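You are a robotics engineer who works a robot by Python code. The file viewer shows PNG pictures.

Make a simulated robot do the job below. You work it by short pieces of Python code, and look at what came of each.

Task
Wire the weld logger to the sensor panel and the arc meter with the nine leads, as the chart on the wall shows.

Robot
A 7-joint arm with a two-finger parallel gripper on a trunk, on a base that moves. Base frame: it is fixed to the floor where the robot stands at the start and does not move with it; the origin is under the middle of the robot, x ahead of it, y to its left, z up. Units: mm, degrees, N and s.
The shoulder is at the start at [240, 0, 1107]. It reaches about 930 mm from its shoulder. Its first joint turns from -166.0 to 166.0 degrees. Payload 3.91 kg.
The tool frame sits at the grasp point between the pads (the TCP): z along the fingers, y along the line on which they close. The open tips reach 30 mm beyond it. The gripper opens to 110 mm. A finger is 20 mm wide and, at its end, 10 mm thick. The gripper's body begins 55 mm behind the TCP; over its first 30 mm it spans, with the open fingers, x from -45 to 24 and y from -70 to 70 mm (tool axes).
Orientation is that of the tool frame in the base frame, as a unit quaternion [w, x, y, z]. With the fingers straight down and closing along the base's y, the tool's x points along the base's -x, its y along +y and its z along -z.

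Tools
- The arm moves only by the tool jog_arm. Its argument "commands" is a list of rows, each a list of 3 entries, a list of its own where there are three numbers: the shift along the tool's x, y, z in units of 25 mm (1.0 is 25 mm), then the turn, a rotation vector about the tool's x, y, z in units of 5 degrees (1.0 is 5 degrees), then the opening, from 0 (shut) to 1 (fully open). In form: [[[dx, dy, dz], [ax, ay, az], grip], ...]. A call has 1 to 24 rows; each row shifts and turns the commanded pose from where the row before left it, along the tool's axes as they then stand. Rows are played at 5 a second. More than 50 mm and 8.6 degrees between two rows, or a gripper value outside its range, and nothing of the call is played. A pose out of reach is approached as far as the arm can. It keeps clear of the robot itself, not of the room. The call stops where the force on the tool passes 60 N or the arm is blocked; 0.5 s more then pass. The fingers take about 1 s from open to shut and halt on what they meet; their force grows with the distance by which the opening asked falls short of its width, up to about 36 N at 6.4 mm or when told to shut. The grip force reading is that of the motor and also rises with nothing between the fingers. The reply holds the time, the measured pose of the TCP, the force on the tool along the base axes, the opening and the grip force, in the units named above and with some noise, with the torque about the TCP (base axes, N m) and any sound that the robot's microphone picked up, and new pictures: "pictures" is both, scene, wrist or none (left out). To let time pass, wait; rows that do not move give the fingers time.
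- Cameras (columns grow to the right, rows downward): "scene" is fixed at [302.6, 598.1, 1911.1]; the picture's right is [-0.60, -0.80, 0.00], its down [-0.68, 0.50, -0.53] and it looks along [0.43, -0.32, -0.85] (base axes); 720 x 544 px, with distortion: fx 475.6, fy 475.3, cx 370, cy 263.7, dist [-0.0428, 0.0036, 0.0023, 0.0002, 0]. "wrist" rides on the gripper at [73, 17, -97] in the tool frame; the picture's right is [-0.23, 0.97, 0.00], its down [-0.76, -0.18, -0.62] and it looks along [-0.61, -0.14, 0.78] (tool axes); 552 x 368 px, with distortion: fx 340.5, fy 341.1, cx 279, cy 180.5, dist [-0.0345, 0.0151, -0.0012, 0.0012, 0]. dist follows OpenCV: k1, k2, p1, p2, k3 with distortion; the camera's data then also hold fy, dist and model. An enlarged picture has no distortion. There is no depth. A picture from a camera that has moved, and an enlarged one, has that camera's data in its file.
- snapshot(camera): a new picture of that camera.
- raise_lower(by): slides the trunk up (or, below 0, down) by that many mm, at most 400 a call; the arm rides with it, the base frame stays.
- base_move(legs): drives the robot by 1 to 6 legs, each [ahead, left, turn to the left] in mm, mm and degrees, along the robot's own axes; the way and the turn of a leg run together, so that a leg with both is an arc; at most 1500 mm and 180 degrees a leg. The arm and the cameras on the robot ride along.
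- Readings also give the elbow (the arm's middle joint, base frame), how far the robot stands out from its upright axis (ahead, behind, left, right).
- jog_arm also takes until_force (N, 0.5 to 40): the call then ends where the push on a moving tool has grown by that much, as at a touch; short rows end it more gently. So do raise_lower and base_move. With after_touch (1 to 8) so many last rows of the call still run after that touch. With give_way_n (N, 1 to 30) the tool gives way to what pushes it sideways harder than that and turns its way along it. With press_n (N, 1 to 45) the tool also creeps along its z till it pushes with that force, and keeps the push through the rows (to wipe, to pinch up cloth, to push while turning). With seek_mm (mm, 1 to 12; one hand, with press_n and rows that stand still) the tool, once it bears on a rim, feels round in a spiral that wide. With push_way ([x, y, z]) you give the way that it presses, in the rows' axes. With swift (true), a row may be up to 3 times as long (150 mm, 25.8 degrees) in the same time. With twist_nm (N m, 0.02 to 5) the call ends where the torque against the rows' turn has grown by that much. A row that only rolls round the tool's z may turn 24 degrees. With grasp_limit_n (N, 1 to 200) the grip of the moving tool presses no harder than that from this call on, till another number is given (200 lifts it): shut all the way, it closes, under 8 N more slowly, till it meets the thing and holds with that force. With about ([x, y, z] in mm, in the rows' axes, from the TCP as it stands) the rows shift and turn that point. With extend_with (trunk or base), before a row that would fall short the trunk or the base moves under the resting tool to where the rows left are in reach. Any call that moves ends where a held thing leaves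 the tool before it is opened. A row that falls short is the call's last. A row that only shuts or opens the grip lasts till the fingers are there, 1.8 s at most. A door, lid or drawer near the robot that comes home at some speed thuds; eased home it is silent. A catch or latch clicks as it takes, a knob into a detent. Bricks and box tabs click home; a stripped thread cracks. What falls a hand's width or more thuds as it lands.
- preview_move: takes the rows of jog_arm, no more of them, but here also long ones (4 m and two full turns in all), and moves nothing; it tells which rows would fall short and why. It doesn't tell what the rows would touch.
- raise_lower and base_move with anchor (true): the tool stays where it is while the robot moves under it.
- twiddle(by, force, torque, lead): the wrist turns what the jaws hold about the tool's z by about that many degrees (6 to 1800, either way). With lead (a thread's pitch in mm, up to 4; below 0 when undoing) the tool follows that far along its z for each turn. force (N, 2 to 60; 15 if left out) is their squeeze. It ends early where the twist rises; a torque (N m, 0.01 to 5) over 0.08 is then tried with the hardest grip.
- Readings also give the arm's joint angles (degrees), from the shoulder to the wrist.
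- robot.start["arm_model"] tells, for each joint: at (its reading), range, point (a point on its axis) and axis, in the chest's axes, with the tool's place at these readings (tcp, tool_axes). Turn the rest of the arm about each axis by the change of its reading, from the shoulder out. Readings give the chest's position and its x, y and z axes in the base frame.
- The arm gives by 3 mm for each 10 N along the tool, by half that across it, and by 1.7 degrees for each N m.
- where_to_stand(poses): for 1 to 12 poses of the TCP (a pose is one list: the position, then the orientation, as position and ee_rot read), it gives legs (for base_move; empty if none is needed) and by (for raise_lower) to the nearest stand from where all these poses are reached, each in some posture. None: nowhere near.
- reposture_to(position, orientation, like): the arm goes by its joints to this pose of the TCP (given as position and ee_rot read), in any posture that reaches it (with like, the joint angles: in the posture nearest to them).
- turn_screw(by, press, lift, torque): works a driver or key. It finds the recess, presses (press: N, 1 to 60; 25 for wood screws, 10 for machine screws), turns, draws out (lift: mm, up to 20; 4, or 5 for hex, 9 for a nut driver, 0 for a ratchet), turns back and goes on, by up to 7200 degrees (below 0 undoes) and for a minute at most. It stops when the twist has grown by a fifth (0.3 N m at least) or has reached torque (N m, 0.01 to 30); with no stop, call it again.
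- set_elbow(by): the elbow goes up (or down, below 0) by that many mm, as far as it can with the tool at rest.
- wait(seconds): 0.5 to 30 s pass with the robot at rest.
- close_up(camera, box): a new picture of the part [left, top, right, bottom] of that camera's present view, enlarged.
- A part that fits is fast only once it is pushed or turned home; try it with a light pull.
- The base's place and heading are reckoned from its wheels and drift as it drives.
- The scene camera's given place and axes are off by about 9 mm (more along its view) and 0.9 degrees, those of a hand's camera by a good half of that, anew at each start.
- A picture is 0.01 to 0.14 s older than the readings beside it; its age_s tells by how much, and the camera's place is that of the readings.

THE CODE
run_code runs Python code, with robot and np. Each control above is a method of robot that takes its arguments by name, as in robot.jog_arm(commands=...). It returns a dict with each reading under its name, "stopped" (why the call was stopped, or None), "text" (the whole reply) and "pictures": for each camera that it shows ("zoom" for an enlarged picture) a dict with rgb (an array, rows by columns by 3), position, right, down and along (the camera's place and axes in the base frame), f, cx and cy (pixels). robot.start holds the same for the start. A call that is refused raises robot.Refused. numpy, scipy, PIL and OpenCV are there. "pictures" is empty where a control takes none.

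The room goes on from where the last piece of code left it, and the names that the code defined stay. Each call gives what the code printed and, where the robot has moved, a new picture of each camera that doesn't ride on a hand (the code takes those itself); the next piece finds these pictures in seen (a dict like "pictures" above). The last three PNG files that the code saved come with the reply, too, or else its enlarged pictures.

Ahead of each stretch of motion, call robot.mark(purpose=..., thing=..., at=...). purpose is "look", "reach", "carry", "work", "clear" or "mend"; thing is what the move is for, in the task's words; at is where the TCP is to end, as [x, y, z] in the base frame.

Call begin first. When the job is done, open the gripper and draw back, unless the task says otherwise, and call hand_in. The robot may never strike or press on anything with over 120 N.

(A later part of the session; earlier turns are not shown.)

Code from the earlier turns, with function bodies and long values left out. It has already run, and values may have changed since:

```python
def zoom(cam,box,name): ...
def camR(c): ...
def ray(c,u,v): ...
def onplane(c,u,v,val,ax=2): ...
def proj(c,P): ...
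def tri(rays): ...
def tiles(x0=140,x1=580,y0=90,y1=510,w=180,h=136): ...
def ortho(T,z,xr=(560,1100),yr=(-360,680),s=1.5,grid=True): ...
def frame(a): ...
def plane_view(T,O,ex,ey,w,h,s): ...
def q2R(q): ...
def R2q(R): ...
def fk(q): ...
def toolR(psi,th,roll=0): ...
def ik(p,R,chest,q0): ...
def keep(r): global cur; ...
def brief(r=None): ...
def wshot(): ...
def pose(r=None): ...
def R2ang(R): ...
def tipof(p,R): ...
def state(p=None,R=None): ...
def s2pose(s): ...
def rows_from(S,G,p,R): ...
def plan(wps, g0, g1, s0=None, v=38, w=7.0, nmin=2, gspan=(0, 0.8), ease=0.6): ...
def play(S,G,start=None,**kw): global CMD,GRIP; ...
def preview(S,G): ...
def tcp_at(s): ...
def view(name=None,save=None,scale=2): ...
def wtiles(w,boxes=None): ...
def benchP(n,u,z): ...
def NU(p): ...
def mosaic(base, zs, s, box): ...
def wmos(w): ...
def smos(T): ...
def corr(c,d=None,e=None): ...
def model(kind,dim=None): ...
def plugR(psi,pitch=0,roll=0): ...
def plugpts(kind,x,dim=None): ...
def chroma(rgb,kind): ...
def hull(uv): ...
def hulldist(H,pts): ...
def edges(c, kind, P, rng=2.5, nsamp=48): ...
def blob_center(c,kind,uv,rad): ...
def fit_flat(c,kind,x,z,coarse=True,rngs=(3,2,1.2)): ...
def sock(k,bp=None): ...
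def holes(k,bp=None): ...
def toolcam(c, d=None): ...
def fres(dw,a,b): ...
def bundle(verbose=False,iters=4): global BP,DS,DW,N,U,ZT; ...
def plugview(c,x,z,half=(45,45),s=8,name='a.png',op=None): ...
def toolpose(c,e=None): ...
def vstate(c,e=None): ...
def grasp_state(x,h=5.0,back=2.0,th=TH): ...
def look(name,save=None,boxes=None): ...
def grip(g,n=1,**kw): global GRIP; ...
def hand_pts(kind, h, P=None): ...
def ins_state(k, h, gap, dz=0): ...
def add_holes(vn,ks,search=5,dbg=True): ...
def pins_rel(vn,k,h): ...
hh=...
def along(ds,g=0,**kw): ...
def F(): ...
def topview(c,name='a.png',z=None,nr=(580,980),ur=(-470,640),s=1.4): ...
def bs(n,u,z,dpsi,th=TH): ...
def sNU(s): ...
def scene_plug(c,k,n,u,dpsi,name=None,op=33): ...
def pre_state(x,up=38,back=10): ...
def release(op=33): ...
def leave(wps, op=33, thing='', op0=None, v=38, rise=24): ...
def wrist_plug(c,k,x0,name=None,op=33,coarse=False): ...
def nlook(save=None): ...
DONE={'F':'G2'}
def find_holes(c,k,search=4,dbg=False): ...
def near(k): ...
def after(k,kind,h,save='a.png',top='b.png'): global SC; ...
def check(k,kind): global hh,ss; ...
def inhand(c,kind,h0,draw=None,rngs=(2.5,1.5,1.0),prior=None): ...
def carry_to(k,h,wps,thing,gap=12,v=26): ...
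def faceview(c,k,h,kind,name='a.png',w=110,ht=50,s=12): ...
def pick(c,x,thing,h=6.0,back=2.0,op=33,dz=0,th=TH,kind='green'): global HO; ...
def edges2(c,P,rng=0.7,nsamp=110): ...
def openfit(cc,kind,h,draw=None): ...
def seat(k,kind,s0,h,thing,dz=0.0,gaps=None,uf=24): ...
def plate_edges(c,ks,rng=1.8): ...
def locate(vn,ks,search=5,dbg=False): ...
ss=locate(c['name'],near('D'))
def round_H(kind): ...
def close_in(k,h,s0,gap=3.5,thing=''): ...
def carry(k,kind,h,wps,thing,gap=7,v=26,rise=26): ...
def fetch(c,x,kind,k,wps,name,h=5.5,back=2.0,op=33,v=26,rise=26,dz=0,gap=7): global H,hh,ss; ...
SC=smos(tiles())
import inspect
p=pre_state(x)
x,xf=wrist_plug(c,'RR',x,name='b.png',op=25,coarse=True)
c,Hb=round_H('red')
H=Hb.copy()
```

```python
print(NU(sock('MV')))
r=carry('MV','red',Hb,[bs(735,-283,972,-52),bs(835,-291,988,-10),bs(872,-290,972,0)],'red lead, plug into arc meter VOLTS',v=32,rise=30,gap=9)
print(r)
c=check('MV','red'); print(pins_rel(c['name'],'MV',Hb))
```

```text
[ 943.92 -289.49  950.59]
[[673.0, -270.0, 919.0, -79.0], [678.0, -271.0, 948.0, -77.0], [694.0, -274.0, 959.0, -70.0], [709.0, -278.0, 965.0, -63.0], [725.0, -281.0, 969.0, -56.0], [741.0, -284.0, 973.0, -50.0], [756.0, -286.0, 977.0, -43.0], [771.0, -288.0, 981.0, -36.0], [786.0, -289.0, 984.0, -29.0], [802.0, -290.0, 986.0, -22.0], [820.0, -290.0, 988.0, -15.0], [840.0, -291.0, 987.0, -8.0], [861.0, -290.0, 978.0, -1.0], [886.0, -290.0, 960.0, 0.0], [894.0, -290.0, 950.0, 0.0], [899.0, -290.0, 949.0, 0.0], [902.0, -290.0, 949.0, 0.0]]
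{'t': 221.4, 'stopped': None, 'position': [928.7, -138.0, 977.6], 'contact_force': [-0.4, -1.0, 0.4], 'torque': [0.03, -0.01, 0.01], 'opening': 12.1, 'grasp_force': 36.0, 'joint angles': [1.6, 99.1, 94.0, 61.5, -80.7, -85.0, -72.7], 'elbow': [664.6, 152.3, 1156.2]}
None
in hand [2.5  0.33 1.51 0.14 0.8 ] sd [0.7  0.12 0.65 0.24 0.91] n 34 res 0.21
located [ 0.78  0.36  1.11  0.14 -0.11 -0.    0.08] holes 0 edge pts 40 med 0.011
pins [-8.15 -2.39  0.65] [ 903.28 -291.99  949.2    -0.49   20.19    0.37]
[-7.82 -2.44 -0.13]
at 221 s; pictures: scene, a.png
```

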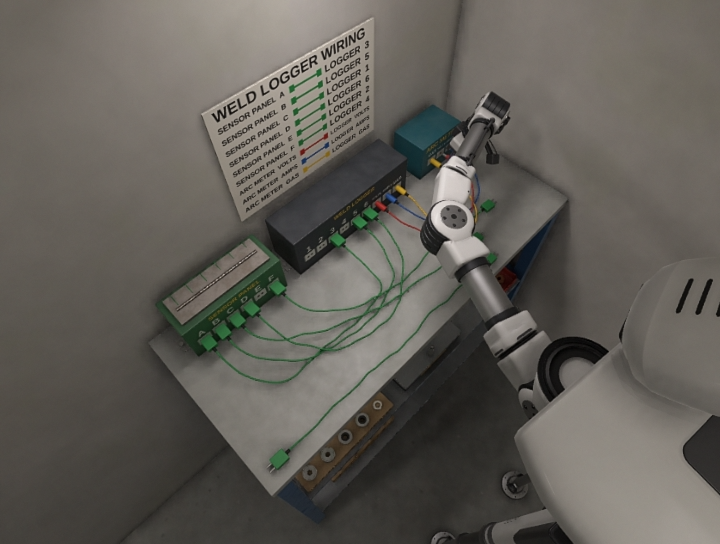

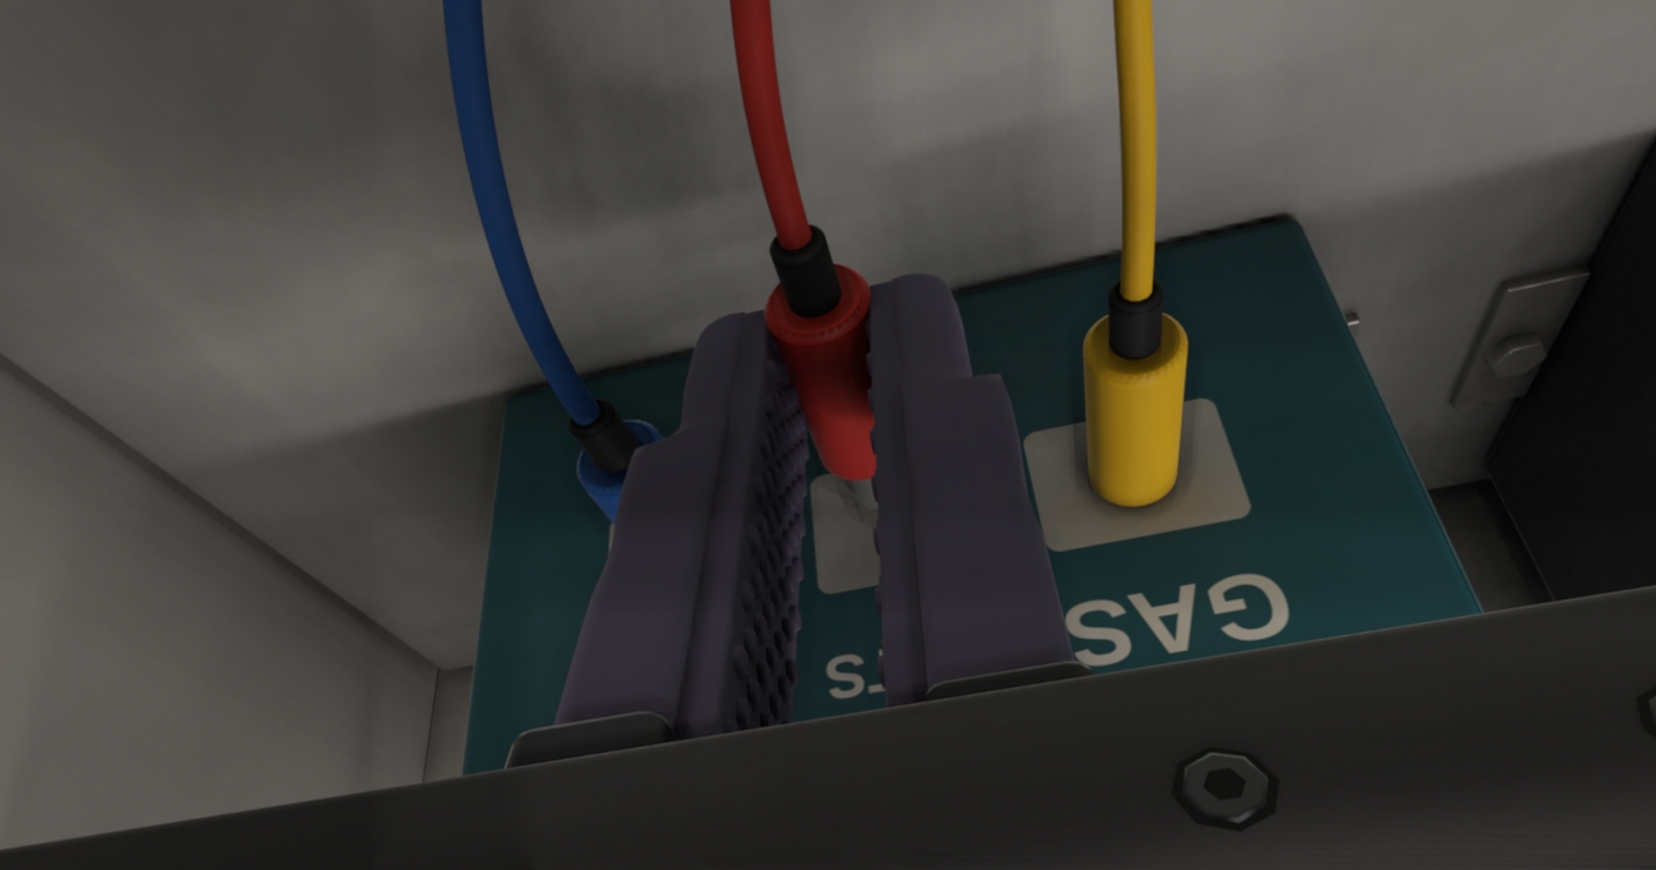

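```python
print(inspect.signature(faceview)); faceview(c,'MV',Hb,'red'); print(ss, hh if 'hh' in globals() else None)
```

```text
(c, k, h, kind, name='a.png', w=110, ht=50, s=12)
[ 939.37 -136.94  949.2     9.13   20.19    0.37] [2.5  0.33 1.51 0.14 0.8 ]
at 221 s; pictures: a.png
```

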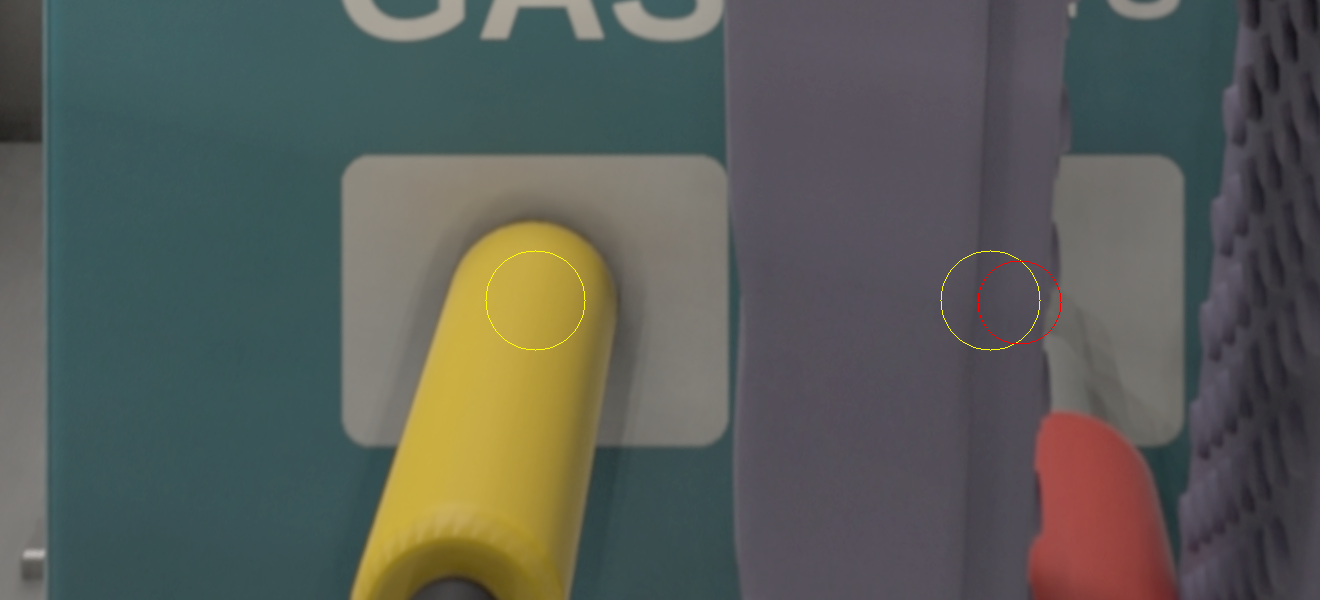

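```python
ok=seat('MV','red',ss,Hb,'red lead, plug into arc meter VOLTS',dz=0.0,gaps=[6.5,4.8,3,1,-1,-3,-5,-8,-11,-13.5,-15.5,-17.5,-19.5]); print(ok); c=after('MV','red',Hb)
```

```text
push [-14.24   5.15  -2.4 ] moved 22.3 None | heard: snap
pull [ 2.84 -0.58  0.5 ] moved -0.4 
True
in hand [2.82 0.33 1.08 0.95 2.  ] sd [0.75 0.13 0.69 0.39 1.08] n 34 res 0.29
located [ 0.56  0.44  1.3   0.01 -0.04  0.01  0.1 ] holes 0 edge pts 38 med 0.005
pin tips past the face [13.64  0.81  1.53]
at 225 s; pictures: scene, a.png, b.png
```

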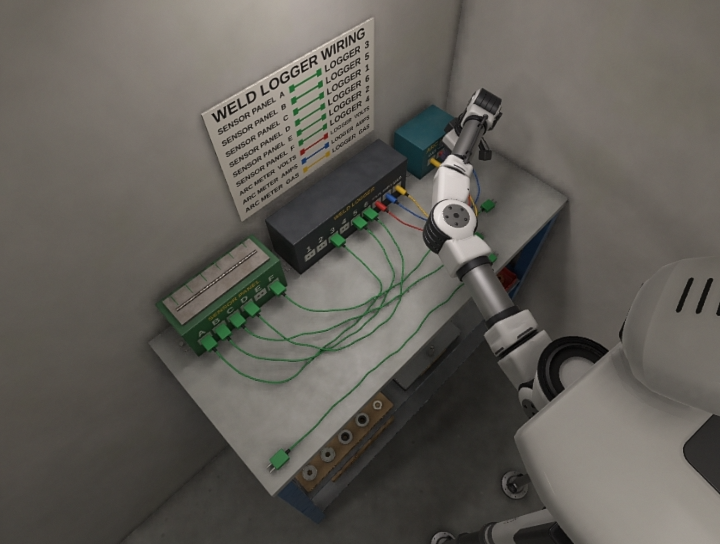

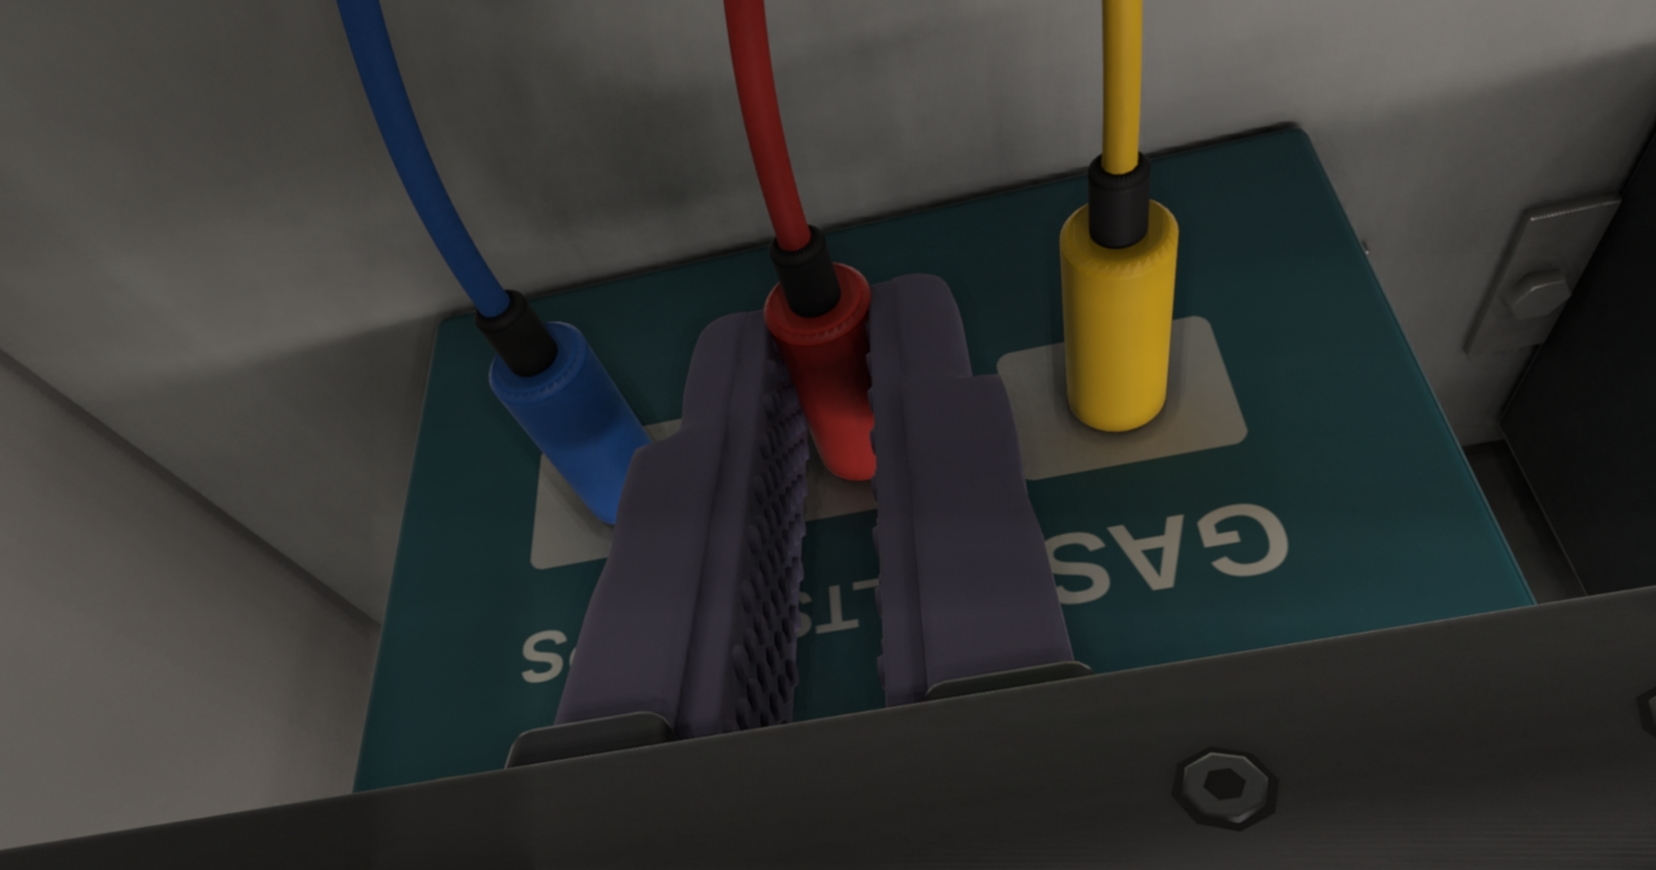

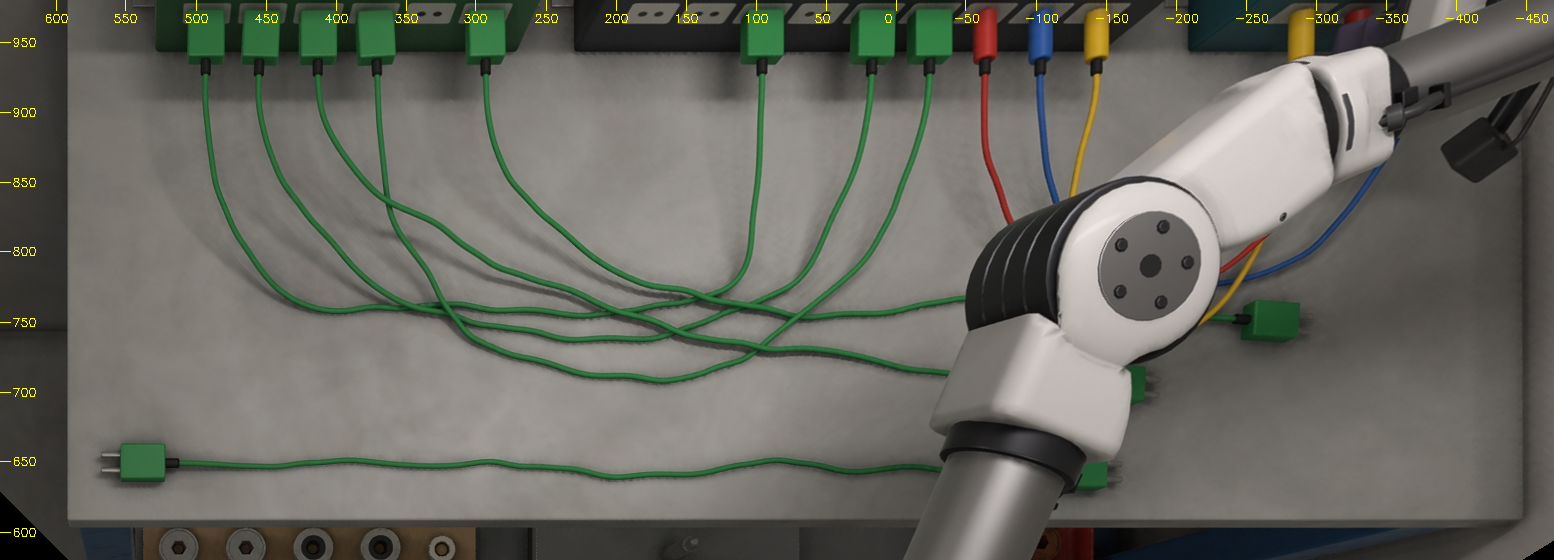

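```python
DONE['MV']='R'
q=bs(706,-155,0,-93); x=np.array([q[0],q[1],q[3]]); p=pre_state(x); print(sNU(p))
r=leave([bs(880,-280,992,-10),bs(780,-205,990,-58),p],op0=20.5,op=33,thing='lead from sensor C, free plug',v=40)
c=nlook('a.png')
x,xf=wrist_plug(c,'G5R',x,name='b.png',op=33,coarse=True); print(x,xf)
```

```text
[ 706.63 -143.02  943.79  -93.     20.      0.  ]
[[922.0, -290.0, 958.0, 0.0], [920.0, -290.0, 973.0, 0.0], [900.0, -285.0, 987.0, -4.0], [877.0, -279.0, 992.0, -11.0], [859.0, -272.0, 992.0, -18.0], [844.0, -263.0, 992.0, -24.0], [831.0, -252.0, 992.0, -31.0], [818.0, -241.0, 991.0, -37.0], [807.0, -229.0, 991.0, -44.0], [795.0, -218.0, 991.0, -51.0], [782.0, -206.0, 990.0, -57.0], [768.0, -195.0, 988.0, -64.0], [754.0, -184.0, 981.0, -70.0], [740.0, -172.0, 972.0, -77.0], [726.0, -160.0, 961.0, -84.0], [712.0, -148.0, 949.0, -90.0], [707.0, -143.0, 944.0, -93.0]]
G5R flat [ 703.97 -156.15] -93.8 45 0.08 | free [ 704.15 -155.34    7.59] -94.04717067459485 [-0.12 -0.38]
[720.17 -36.32 -84.21] [720.2  -35.49 908.38 -84.43  -0.12  -0.38]
at 230 s; pictures: scene, a.png, b.png
```

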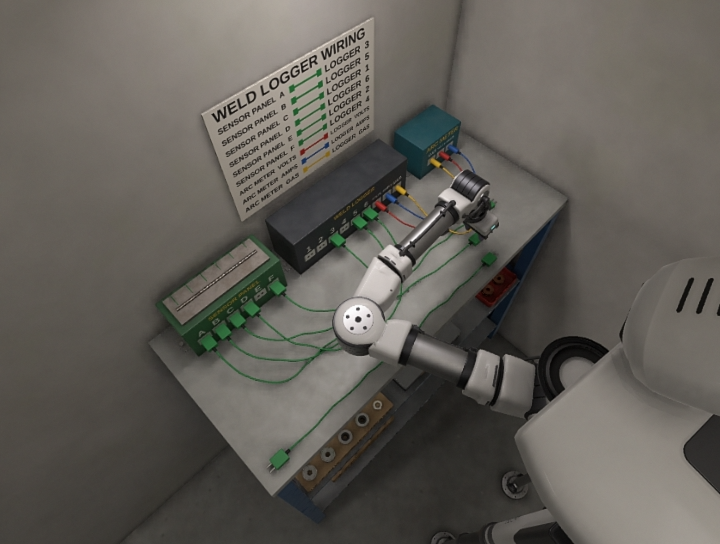

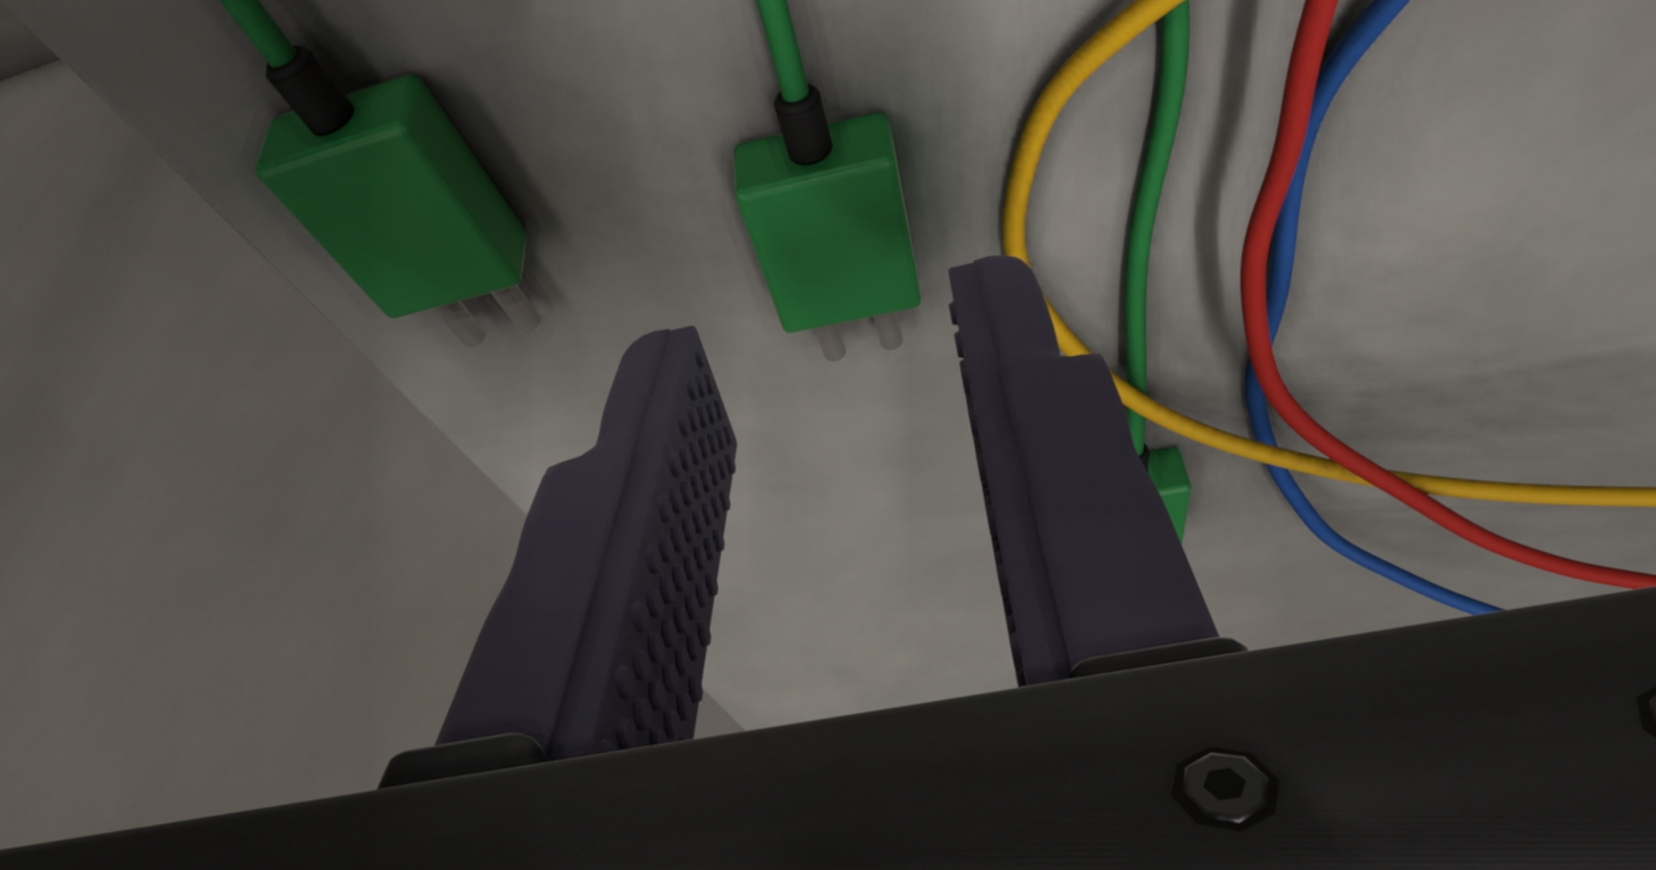

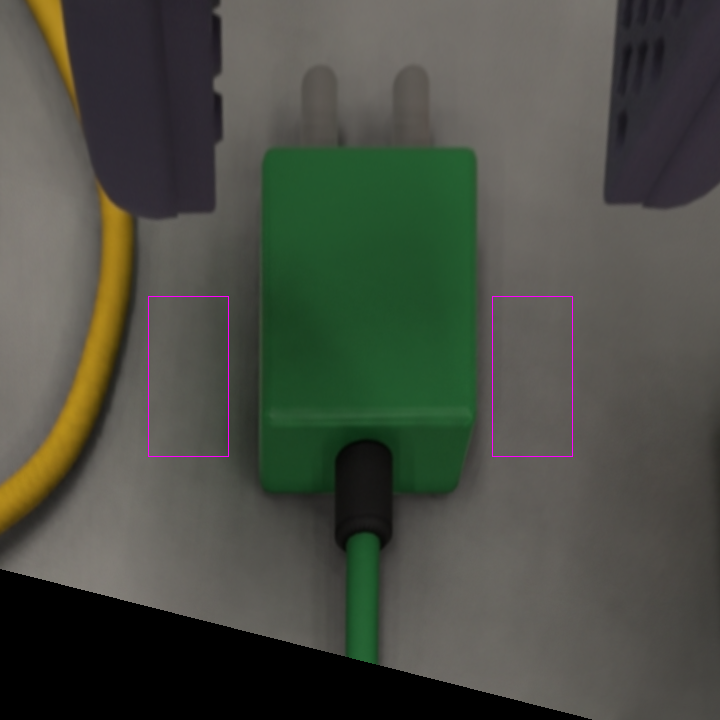

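```python
print(NU(sock('1')))
c=fetch(c,x,'green','1',[bs(760,-125,978,-62),bs(815,10,992,-25),bs(848,150,990,-6),bs(872,190,970,0)],'lead from sensor C to logger 1',h=5.5,op=33,v=34,rise=30,gap=7)
```

```text
[943.92 192.04 950.59]
down [ 0.39 -0.07  0.1 ] None
opening 23.8 [-0.1  -0.59  0.6 ]
in hand [ 1.39  0.24  3.16  0.54 -0.4 ] sd [0.48 0.14 0.45 0.19 0.53] n 69 res 0.31
[[705.0, -154.0, 918.0, -94.0], [710.0, -152.0, 949.0, -91.0], [722.0, -147.0, 961.0, -84.0], [735.0, -142.0, 968.0, -77.0], [747.0, -135.0, 973.0, -71.0], [758.0, -127.0, 977.0, -64.0], [768.0, -114.0, 981.0, -57.0], [778.0, -95.0, 985.0, -50.0], [788.0, -70.0, 988.0, -43.0], [799.0, -42.0, 990.0, -36.0], [809.0, -10.0, 992.0, -29.0], [818.0, 23.0, 992.0, -23.0], [826.0, 56.0, 992.0, -18.0], [833.0, 89.0, 991.0, -14.0], [840.0, 122.0, 991.0, -10.0], [850.0, 155.0, 990.0, -5.0], [864.0, 183.0, 978.0, -1.0], [887.0, 193.0, 957.0, 0.0], [898.0, 192.0, 948.0, 0.0], [902.0, 192.0, 947.0, 0.0], [906.0, 192.0, 947.0, 0.0]]
{'t': 237.1, 'stopped': None, 'position': [848.2, 339.3, 976.4], 'contact_force': [-0.7, 0.2, -1.0], 'torque': [0.03, -0.01, -0.03], 'opening': 23.8, 'grasp_force': 36.1, 'joint angles': [-68.3, 96.3, 85.9, 105.8, -81.9, -79.1, -48.9], 'elbow': [475.6, 521.8, 1150.1]}
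in hand [1.76 0.11 2.82 0.1  0.41] sd [0.67 0.2  0.61 0.25 0.74] n 67 res 0.33
located [ 0.   -0.49  0.27  0.08 -0.03  0.07  0.1 ] holes 2 edge pts 102 med 0.012
pins [-8.41  0.5   0.18] [903.76 192.27 947.65   0.25  20.15   0.62]
at 237 s; pictures: scene, a.png
```

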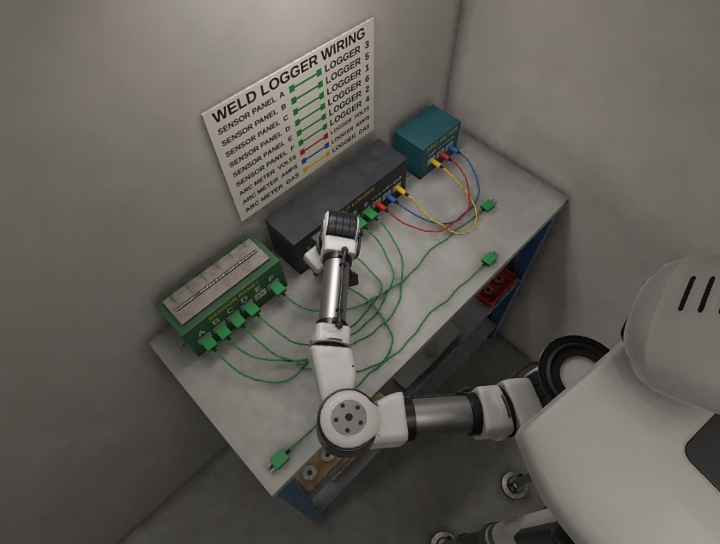

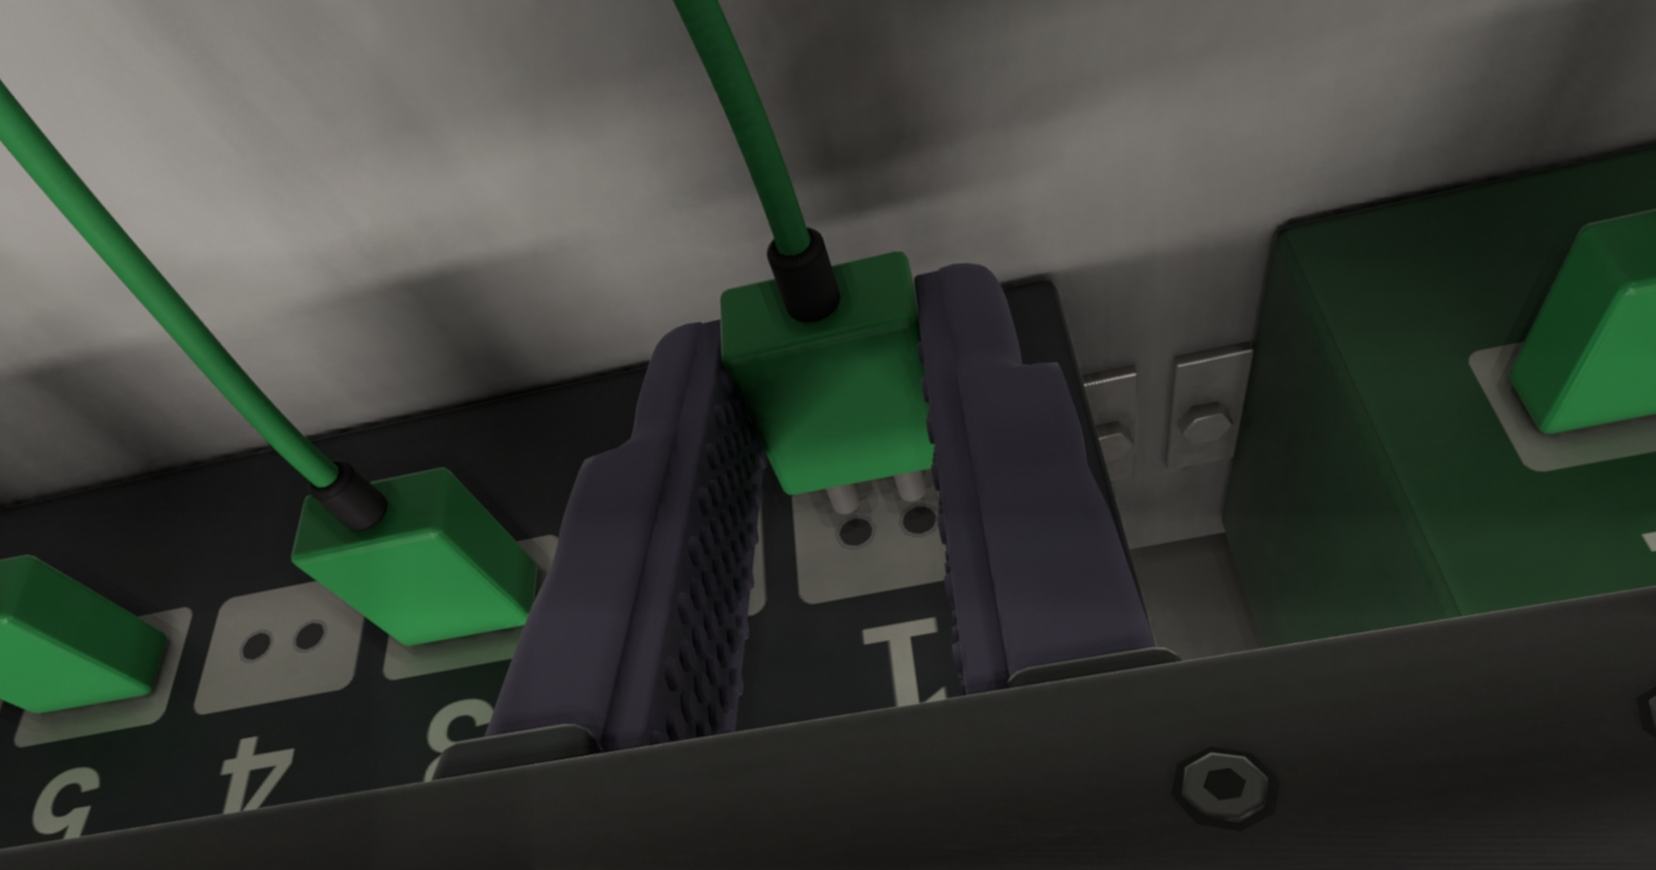

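```python
hm=(H+hh)/2
ok=seat('1','green',ss,hm,'lead from sensor C, plug into logger 1',gaps=[5.5,3,0.5,-2,-5,-8,-11,-13.5,-15.5,-17.5,-19.5]); print(ok); c=after('1','green',hm)
```

```text
push [-15.43   1.09  -0.4 ] moved 23.2 None | heard: snap
pull [ 6.13 -0.33 -0.6 ] moved 0.7 
True
in hand [1.26 0.23 3.22 0.11 0.07] sd [0.6  0.18 0.55 0.23 0.66] n 65 res 0.24
located [ 0.81 -0.52  0.77  0.13 -0.07  0.    0.1 ] holes 2 edge pts 95 med 0.013
pin tips past the face [13.65  0.27  0.47]
at 240 s; pictures: scene, a.png, b.png
```

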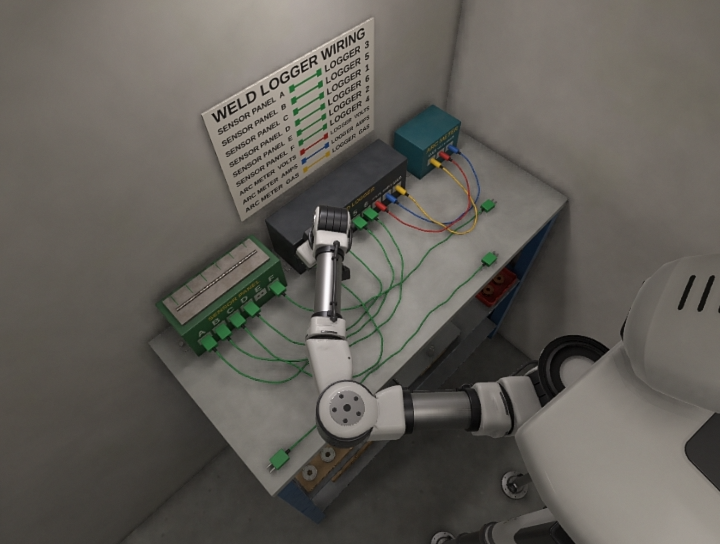

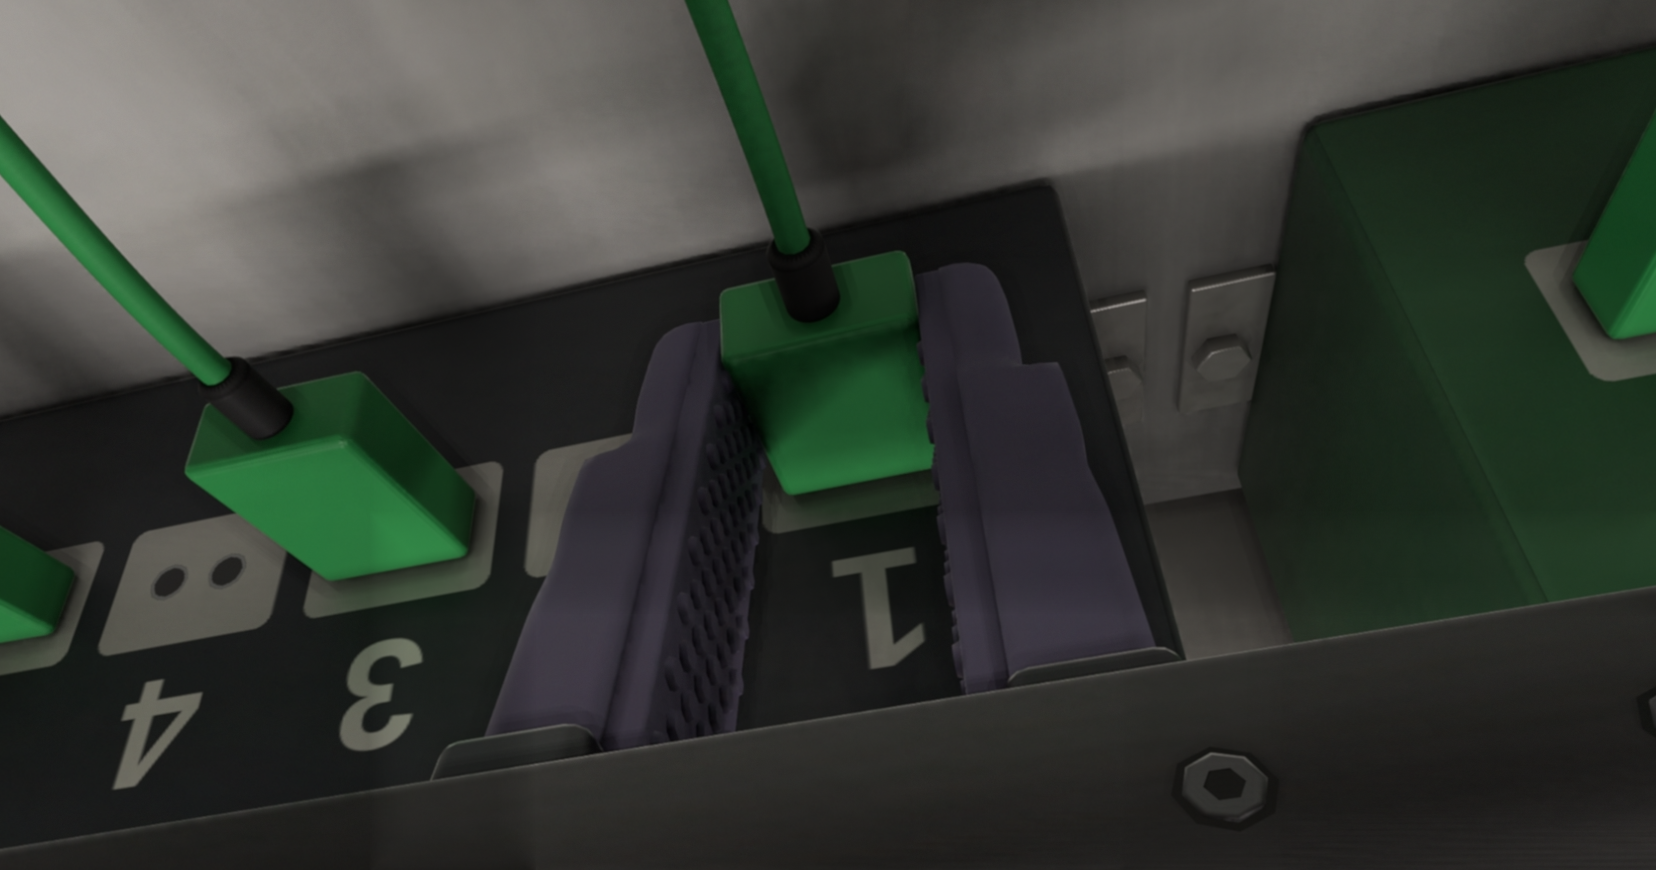

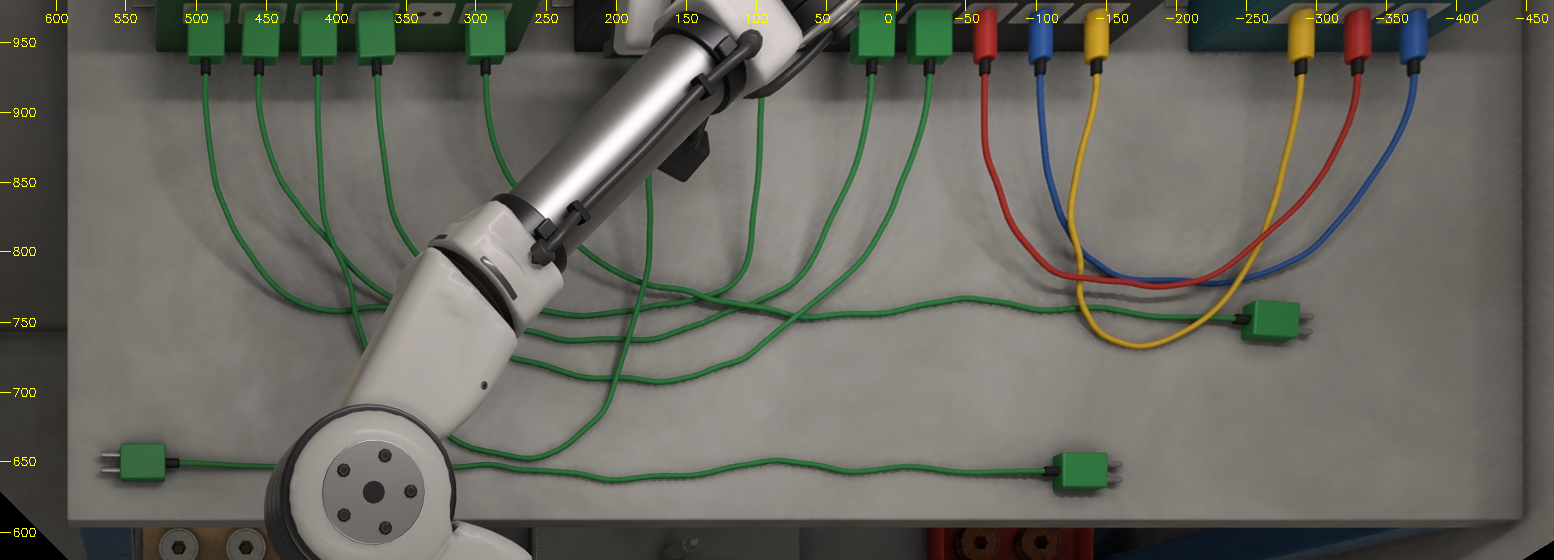

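```python
DONE['1']='G5'
x=scene_plug(SC,'G6L',649,538,89,name='a.png'); print(x)
p=pre_state(x); print(sNU(p), tcp_at(p))
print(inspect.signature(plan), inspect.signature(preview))
s0=state()
wps=[bs(900,196,992,3),bs(800,330,995,40),bs(690,480,975,78),p]
S,G=plan([s0]+wps,0.3,0.3,v=40) if False else (None,None)
try:
    out=plan(wps,33,33,v=40); print(type(out), len(out[0]))
    print(preview(*out))
except Exception as e: print('err',e)
```

```text
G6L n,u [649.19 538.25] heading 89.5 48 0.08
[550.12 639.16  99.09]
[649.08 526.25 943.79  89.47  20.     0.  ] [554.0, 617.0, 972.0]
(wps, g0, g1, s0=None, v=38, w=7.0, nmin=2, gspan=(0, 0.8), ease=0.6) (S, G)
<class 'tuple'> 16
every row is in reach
at 240 s; pictures: scene, a.png
```

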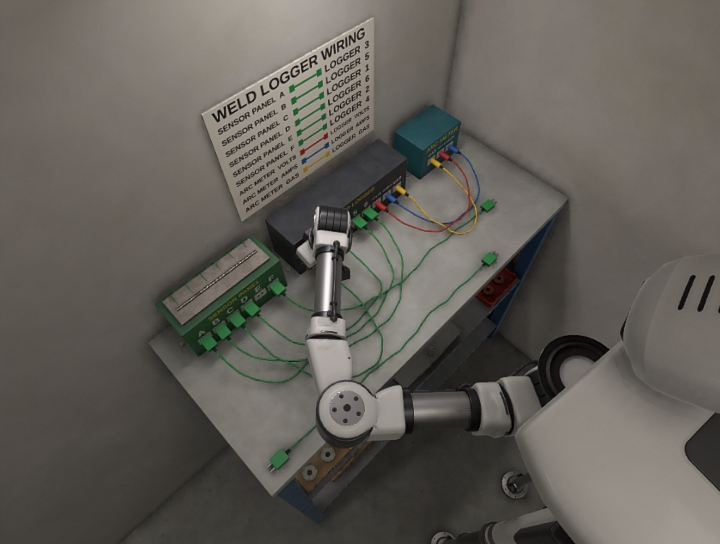

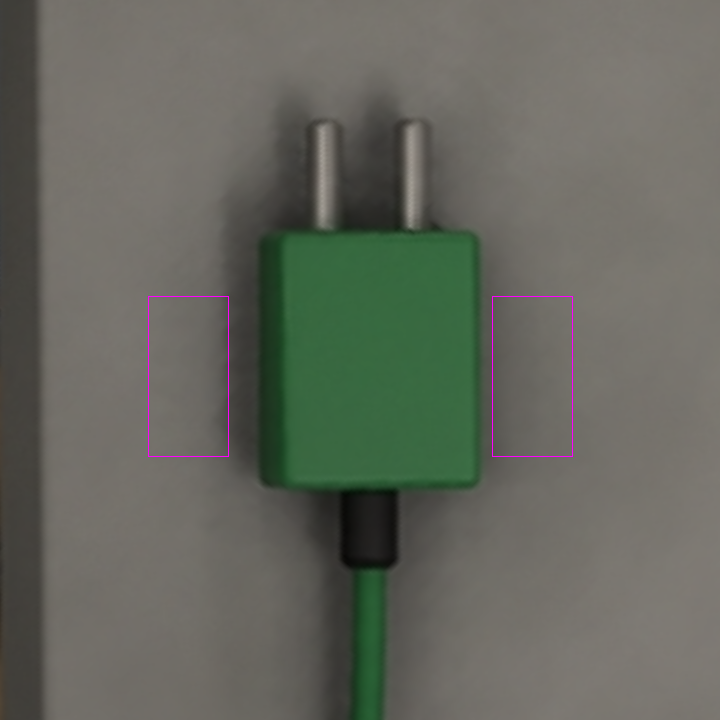

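```python
r=leave([bs(875,212,993,8),bs(790,335,995,42),bs(695,470,975,76),p],op0=31,op=33,thing='lead for sensor E, left plug',v=40)
c=nlook('a.png')
x,xf=wrist_plug(c,'G6L',x,name='b.png',op=33,coarse=True); print(x,xf)
```

```text
[[926.0, 193.0, 955.0, -0.0], [924.0, 193.0, 971.0, -0.0], [902.0, 200.0, 986.0, 3.0], [871.0, 215.0, 993.0, 9.0], [849.0, 234.0, 994.0, 16.0], [833.0, 257.0, 994.0, 22.0], [819.0, 282.0, 995.0, 29.0], [806.0, 308.0, 995.0, 35.0], [791.0, 334.0, 995.0, 42.0], [774.0, 359.0, 994.0, 48.0], [756.0, 384.0, 992.0, 55.0], [738.0, 410.0, 988.0, 61.0], [720.0, 437.0, 983.0, 68.0], [700.0, 463.0, 977.0, 74.0], [679.0, 490.0, 967.0, 81.0], [658.0, 516.0, 951.0, 87.0], [649.0, 526.0, 944.0, 89.0]]
G6L flat [650.45 538.81] 89.4 44 0.05 | free [650.58 539.43   5.84] 89.44436649978589 [ 0.78 -0.45]
[551.26 639.92  98.97] [551.29 640.56 906.63  99.06   0.78  -0.45]
at 245 s; pictures: scene, a.png, b.png
```

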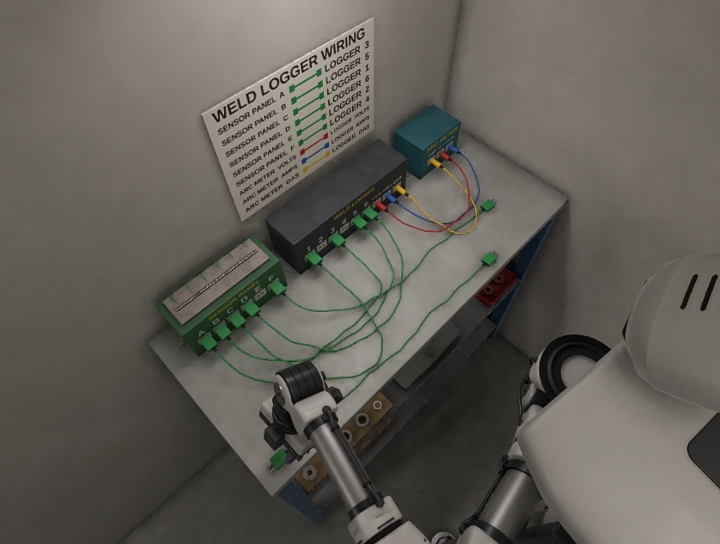

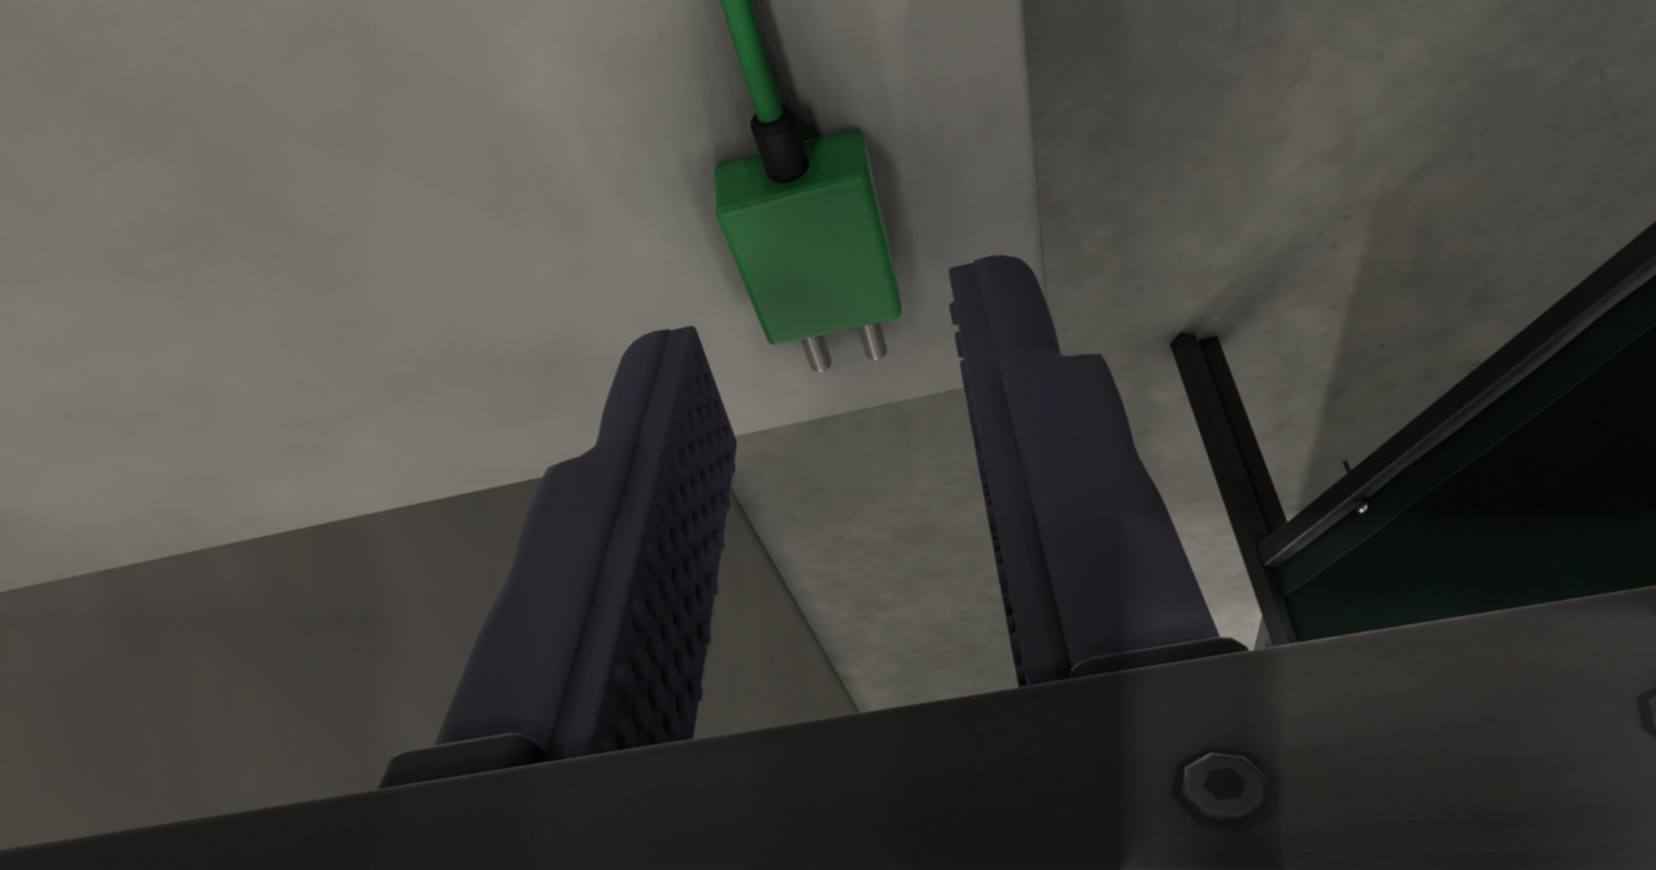

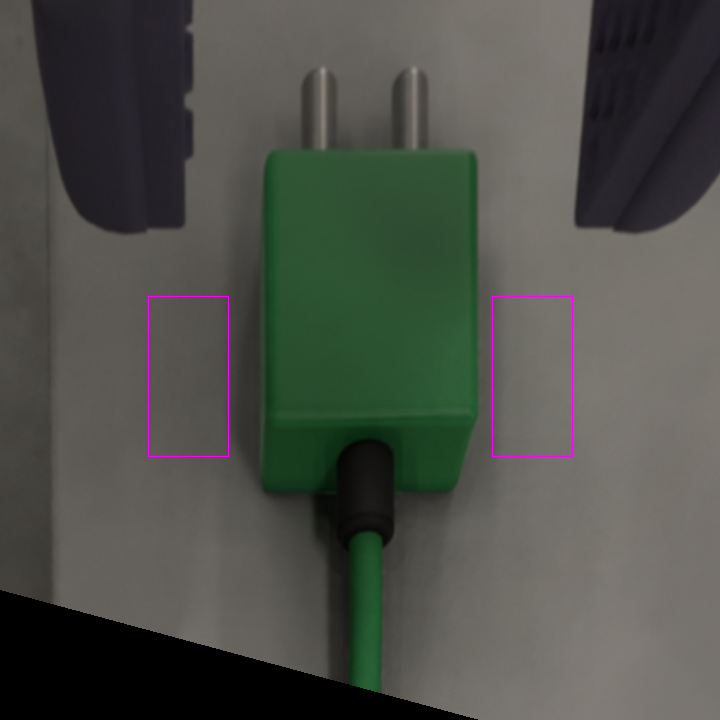

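```python
print(NU(sock('E')))
c=fetch(c,x,'green','E',[bs(690,495,1005,68),bs(765,410,1035,36),bs(835,352,1012,8),bs(868,343,972,0)],'lead for sensor E, plug to E',h=5.5,op=33,v=34,rise=30,gap=11)
```

```text
[943.92 342.84 950.59]
down [-0.4  -1.15  0.7 ] None
opening 23.7 [ 0.18 -0.13  0.5 ]
in hand [ 2.22  0.19  2.09  0.17 -0.36] sd [0.36 0.1  0.33 0.16 0.41] n 69 res 0.19
[[651.0, 537.0, 919.0, 89.0], [653.0, 535.0, 951.0, 88.0], [665.0, 523.0, 977.0, 82.0], [677.0, 509.0, 993.0, 75.0], [690.0, 495.0, 1005.0, 68.0], [705.0, 478.0, 1015.0, 61.0], [721.0, 459.0, 1024.0, 54.0], [737.0, 440.0, 1030.0, 47.0], [754.0, 421.0, 1034.0, 40.0], [771.0, 404.0, 1035.0, 34.0], [786.0, 388.0, 1032.0, 27.0], [802.0, 373.0, 1027.0, 20.0], [819.0, 360.0, 1020.0, 13.0], [841.0, 350.0, 1008.0, 6.0], [860.0, 345.0, 982.0, 1.0], [883.0, 342.0, 958.0, 0.0], [893.0, 343.0, 949.0, 0.0], [897.0, 343.0, 949.0, 0.0], [901.0, 343.0, 949.0, 0.0]]
{'t': 251.8, 'stopped': None, 'position': [819.9, 486.5, 976.1], 'contact_force': [0.2, -0.4, 0.1], 'torque': [0.02, 0.01, 0.01], 'opening': 23.7, 'grasp_force': 36.2, 'joint angles': [-81.2, 92.8, 83.6, 98.7, -84.4, -78.2, -27.8], 'elbow': [400.3, 552.8, 1128.8]}
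in hand [2.43 0.18 1.84 0.52 0.32] sd [0.4  0.11 0.37 0.2  0.48] n 69 res 0.45
located [-1.75 -0.91  0.66  0.06 -0.02  0.05  0.09] holes 1 edge pts 89 med 0.025
pins [-12.76  -1.71  -0.1 ] [898.74 340.72 948.48  -0.06  20.01   0.27]
at 252 s; pictures: scene, a.png
```

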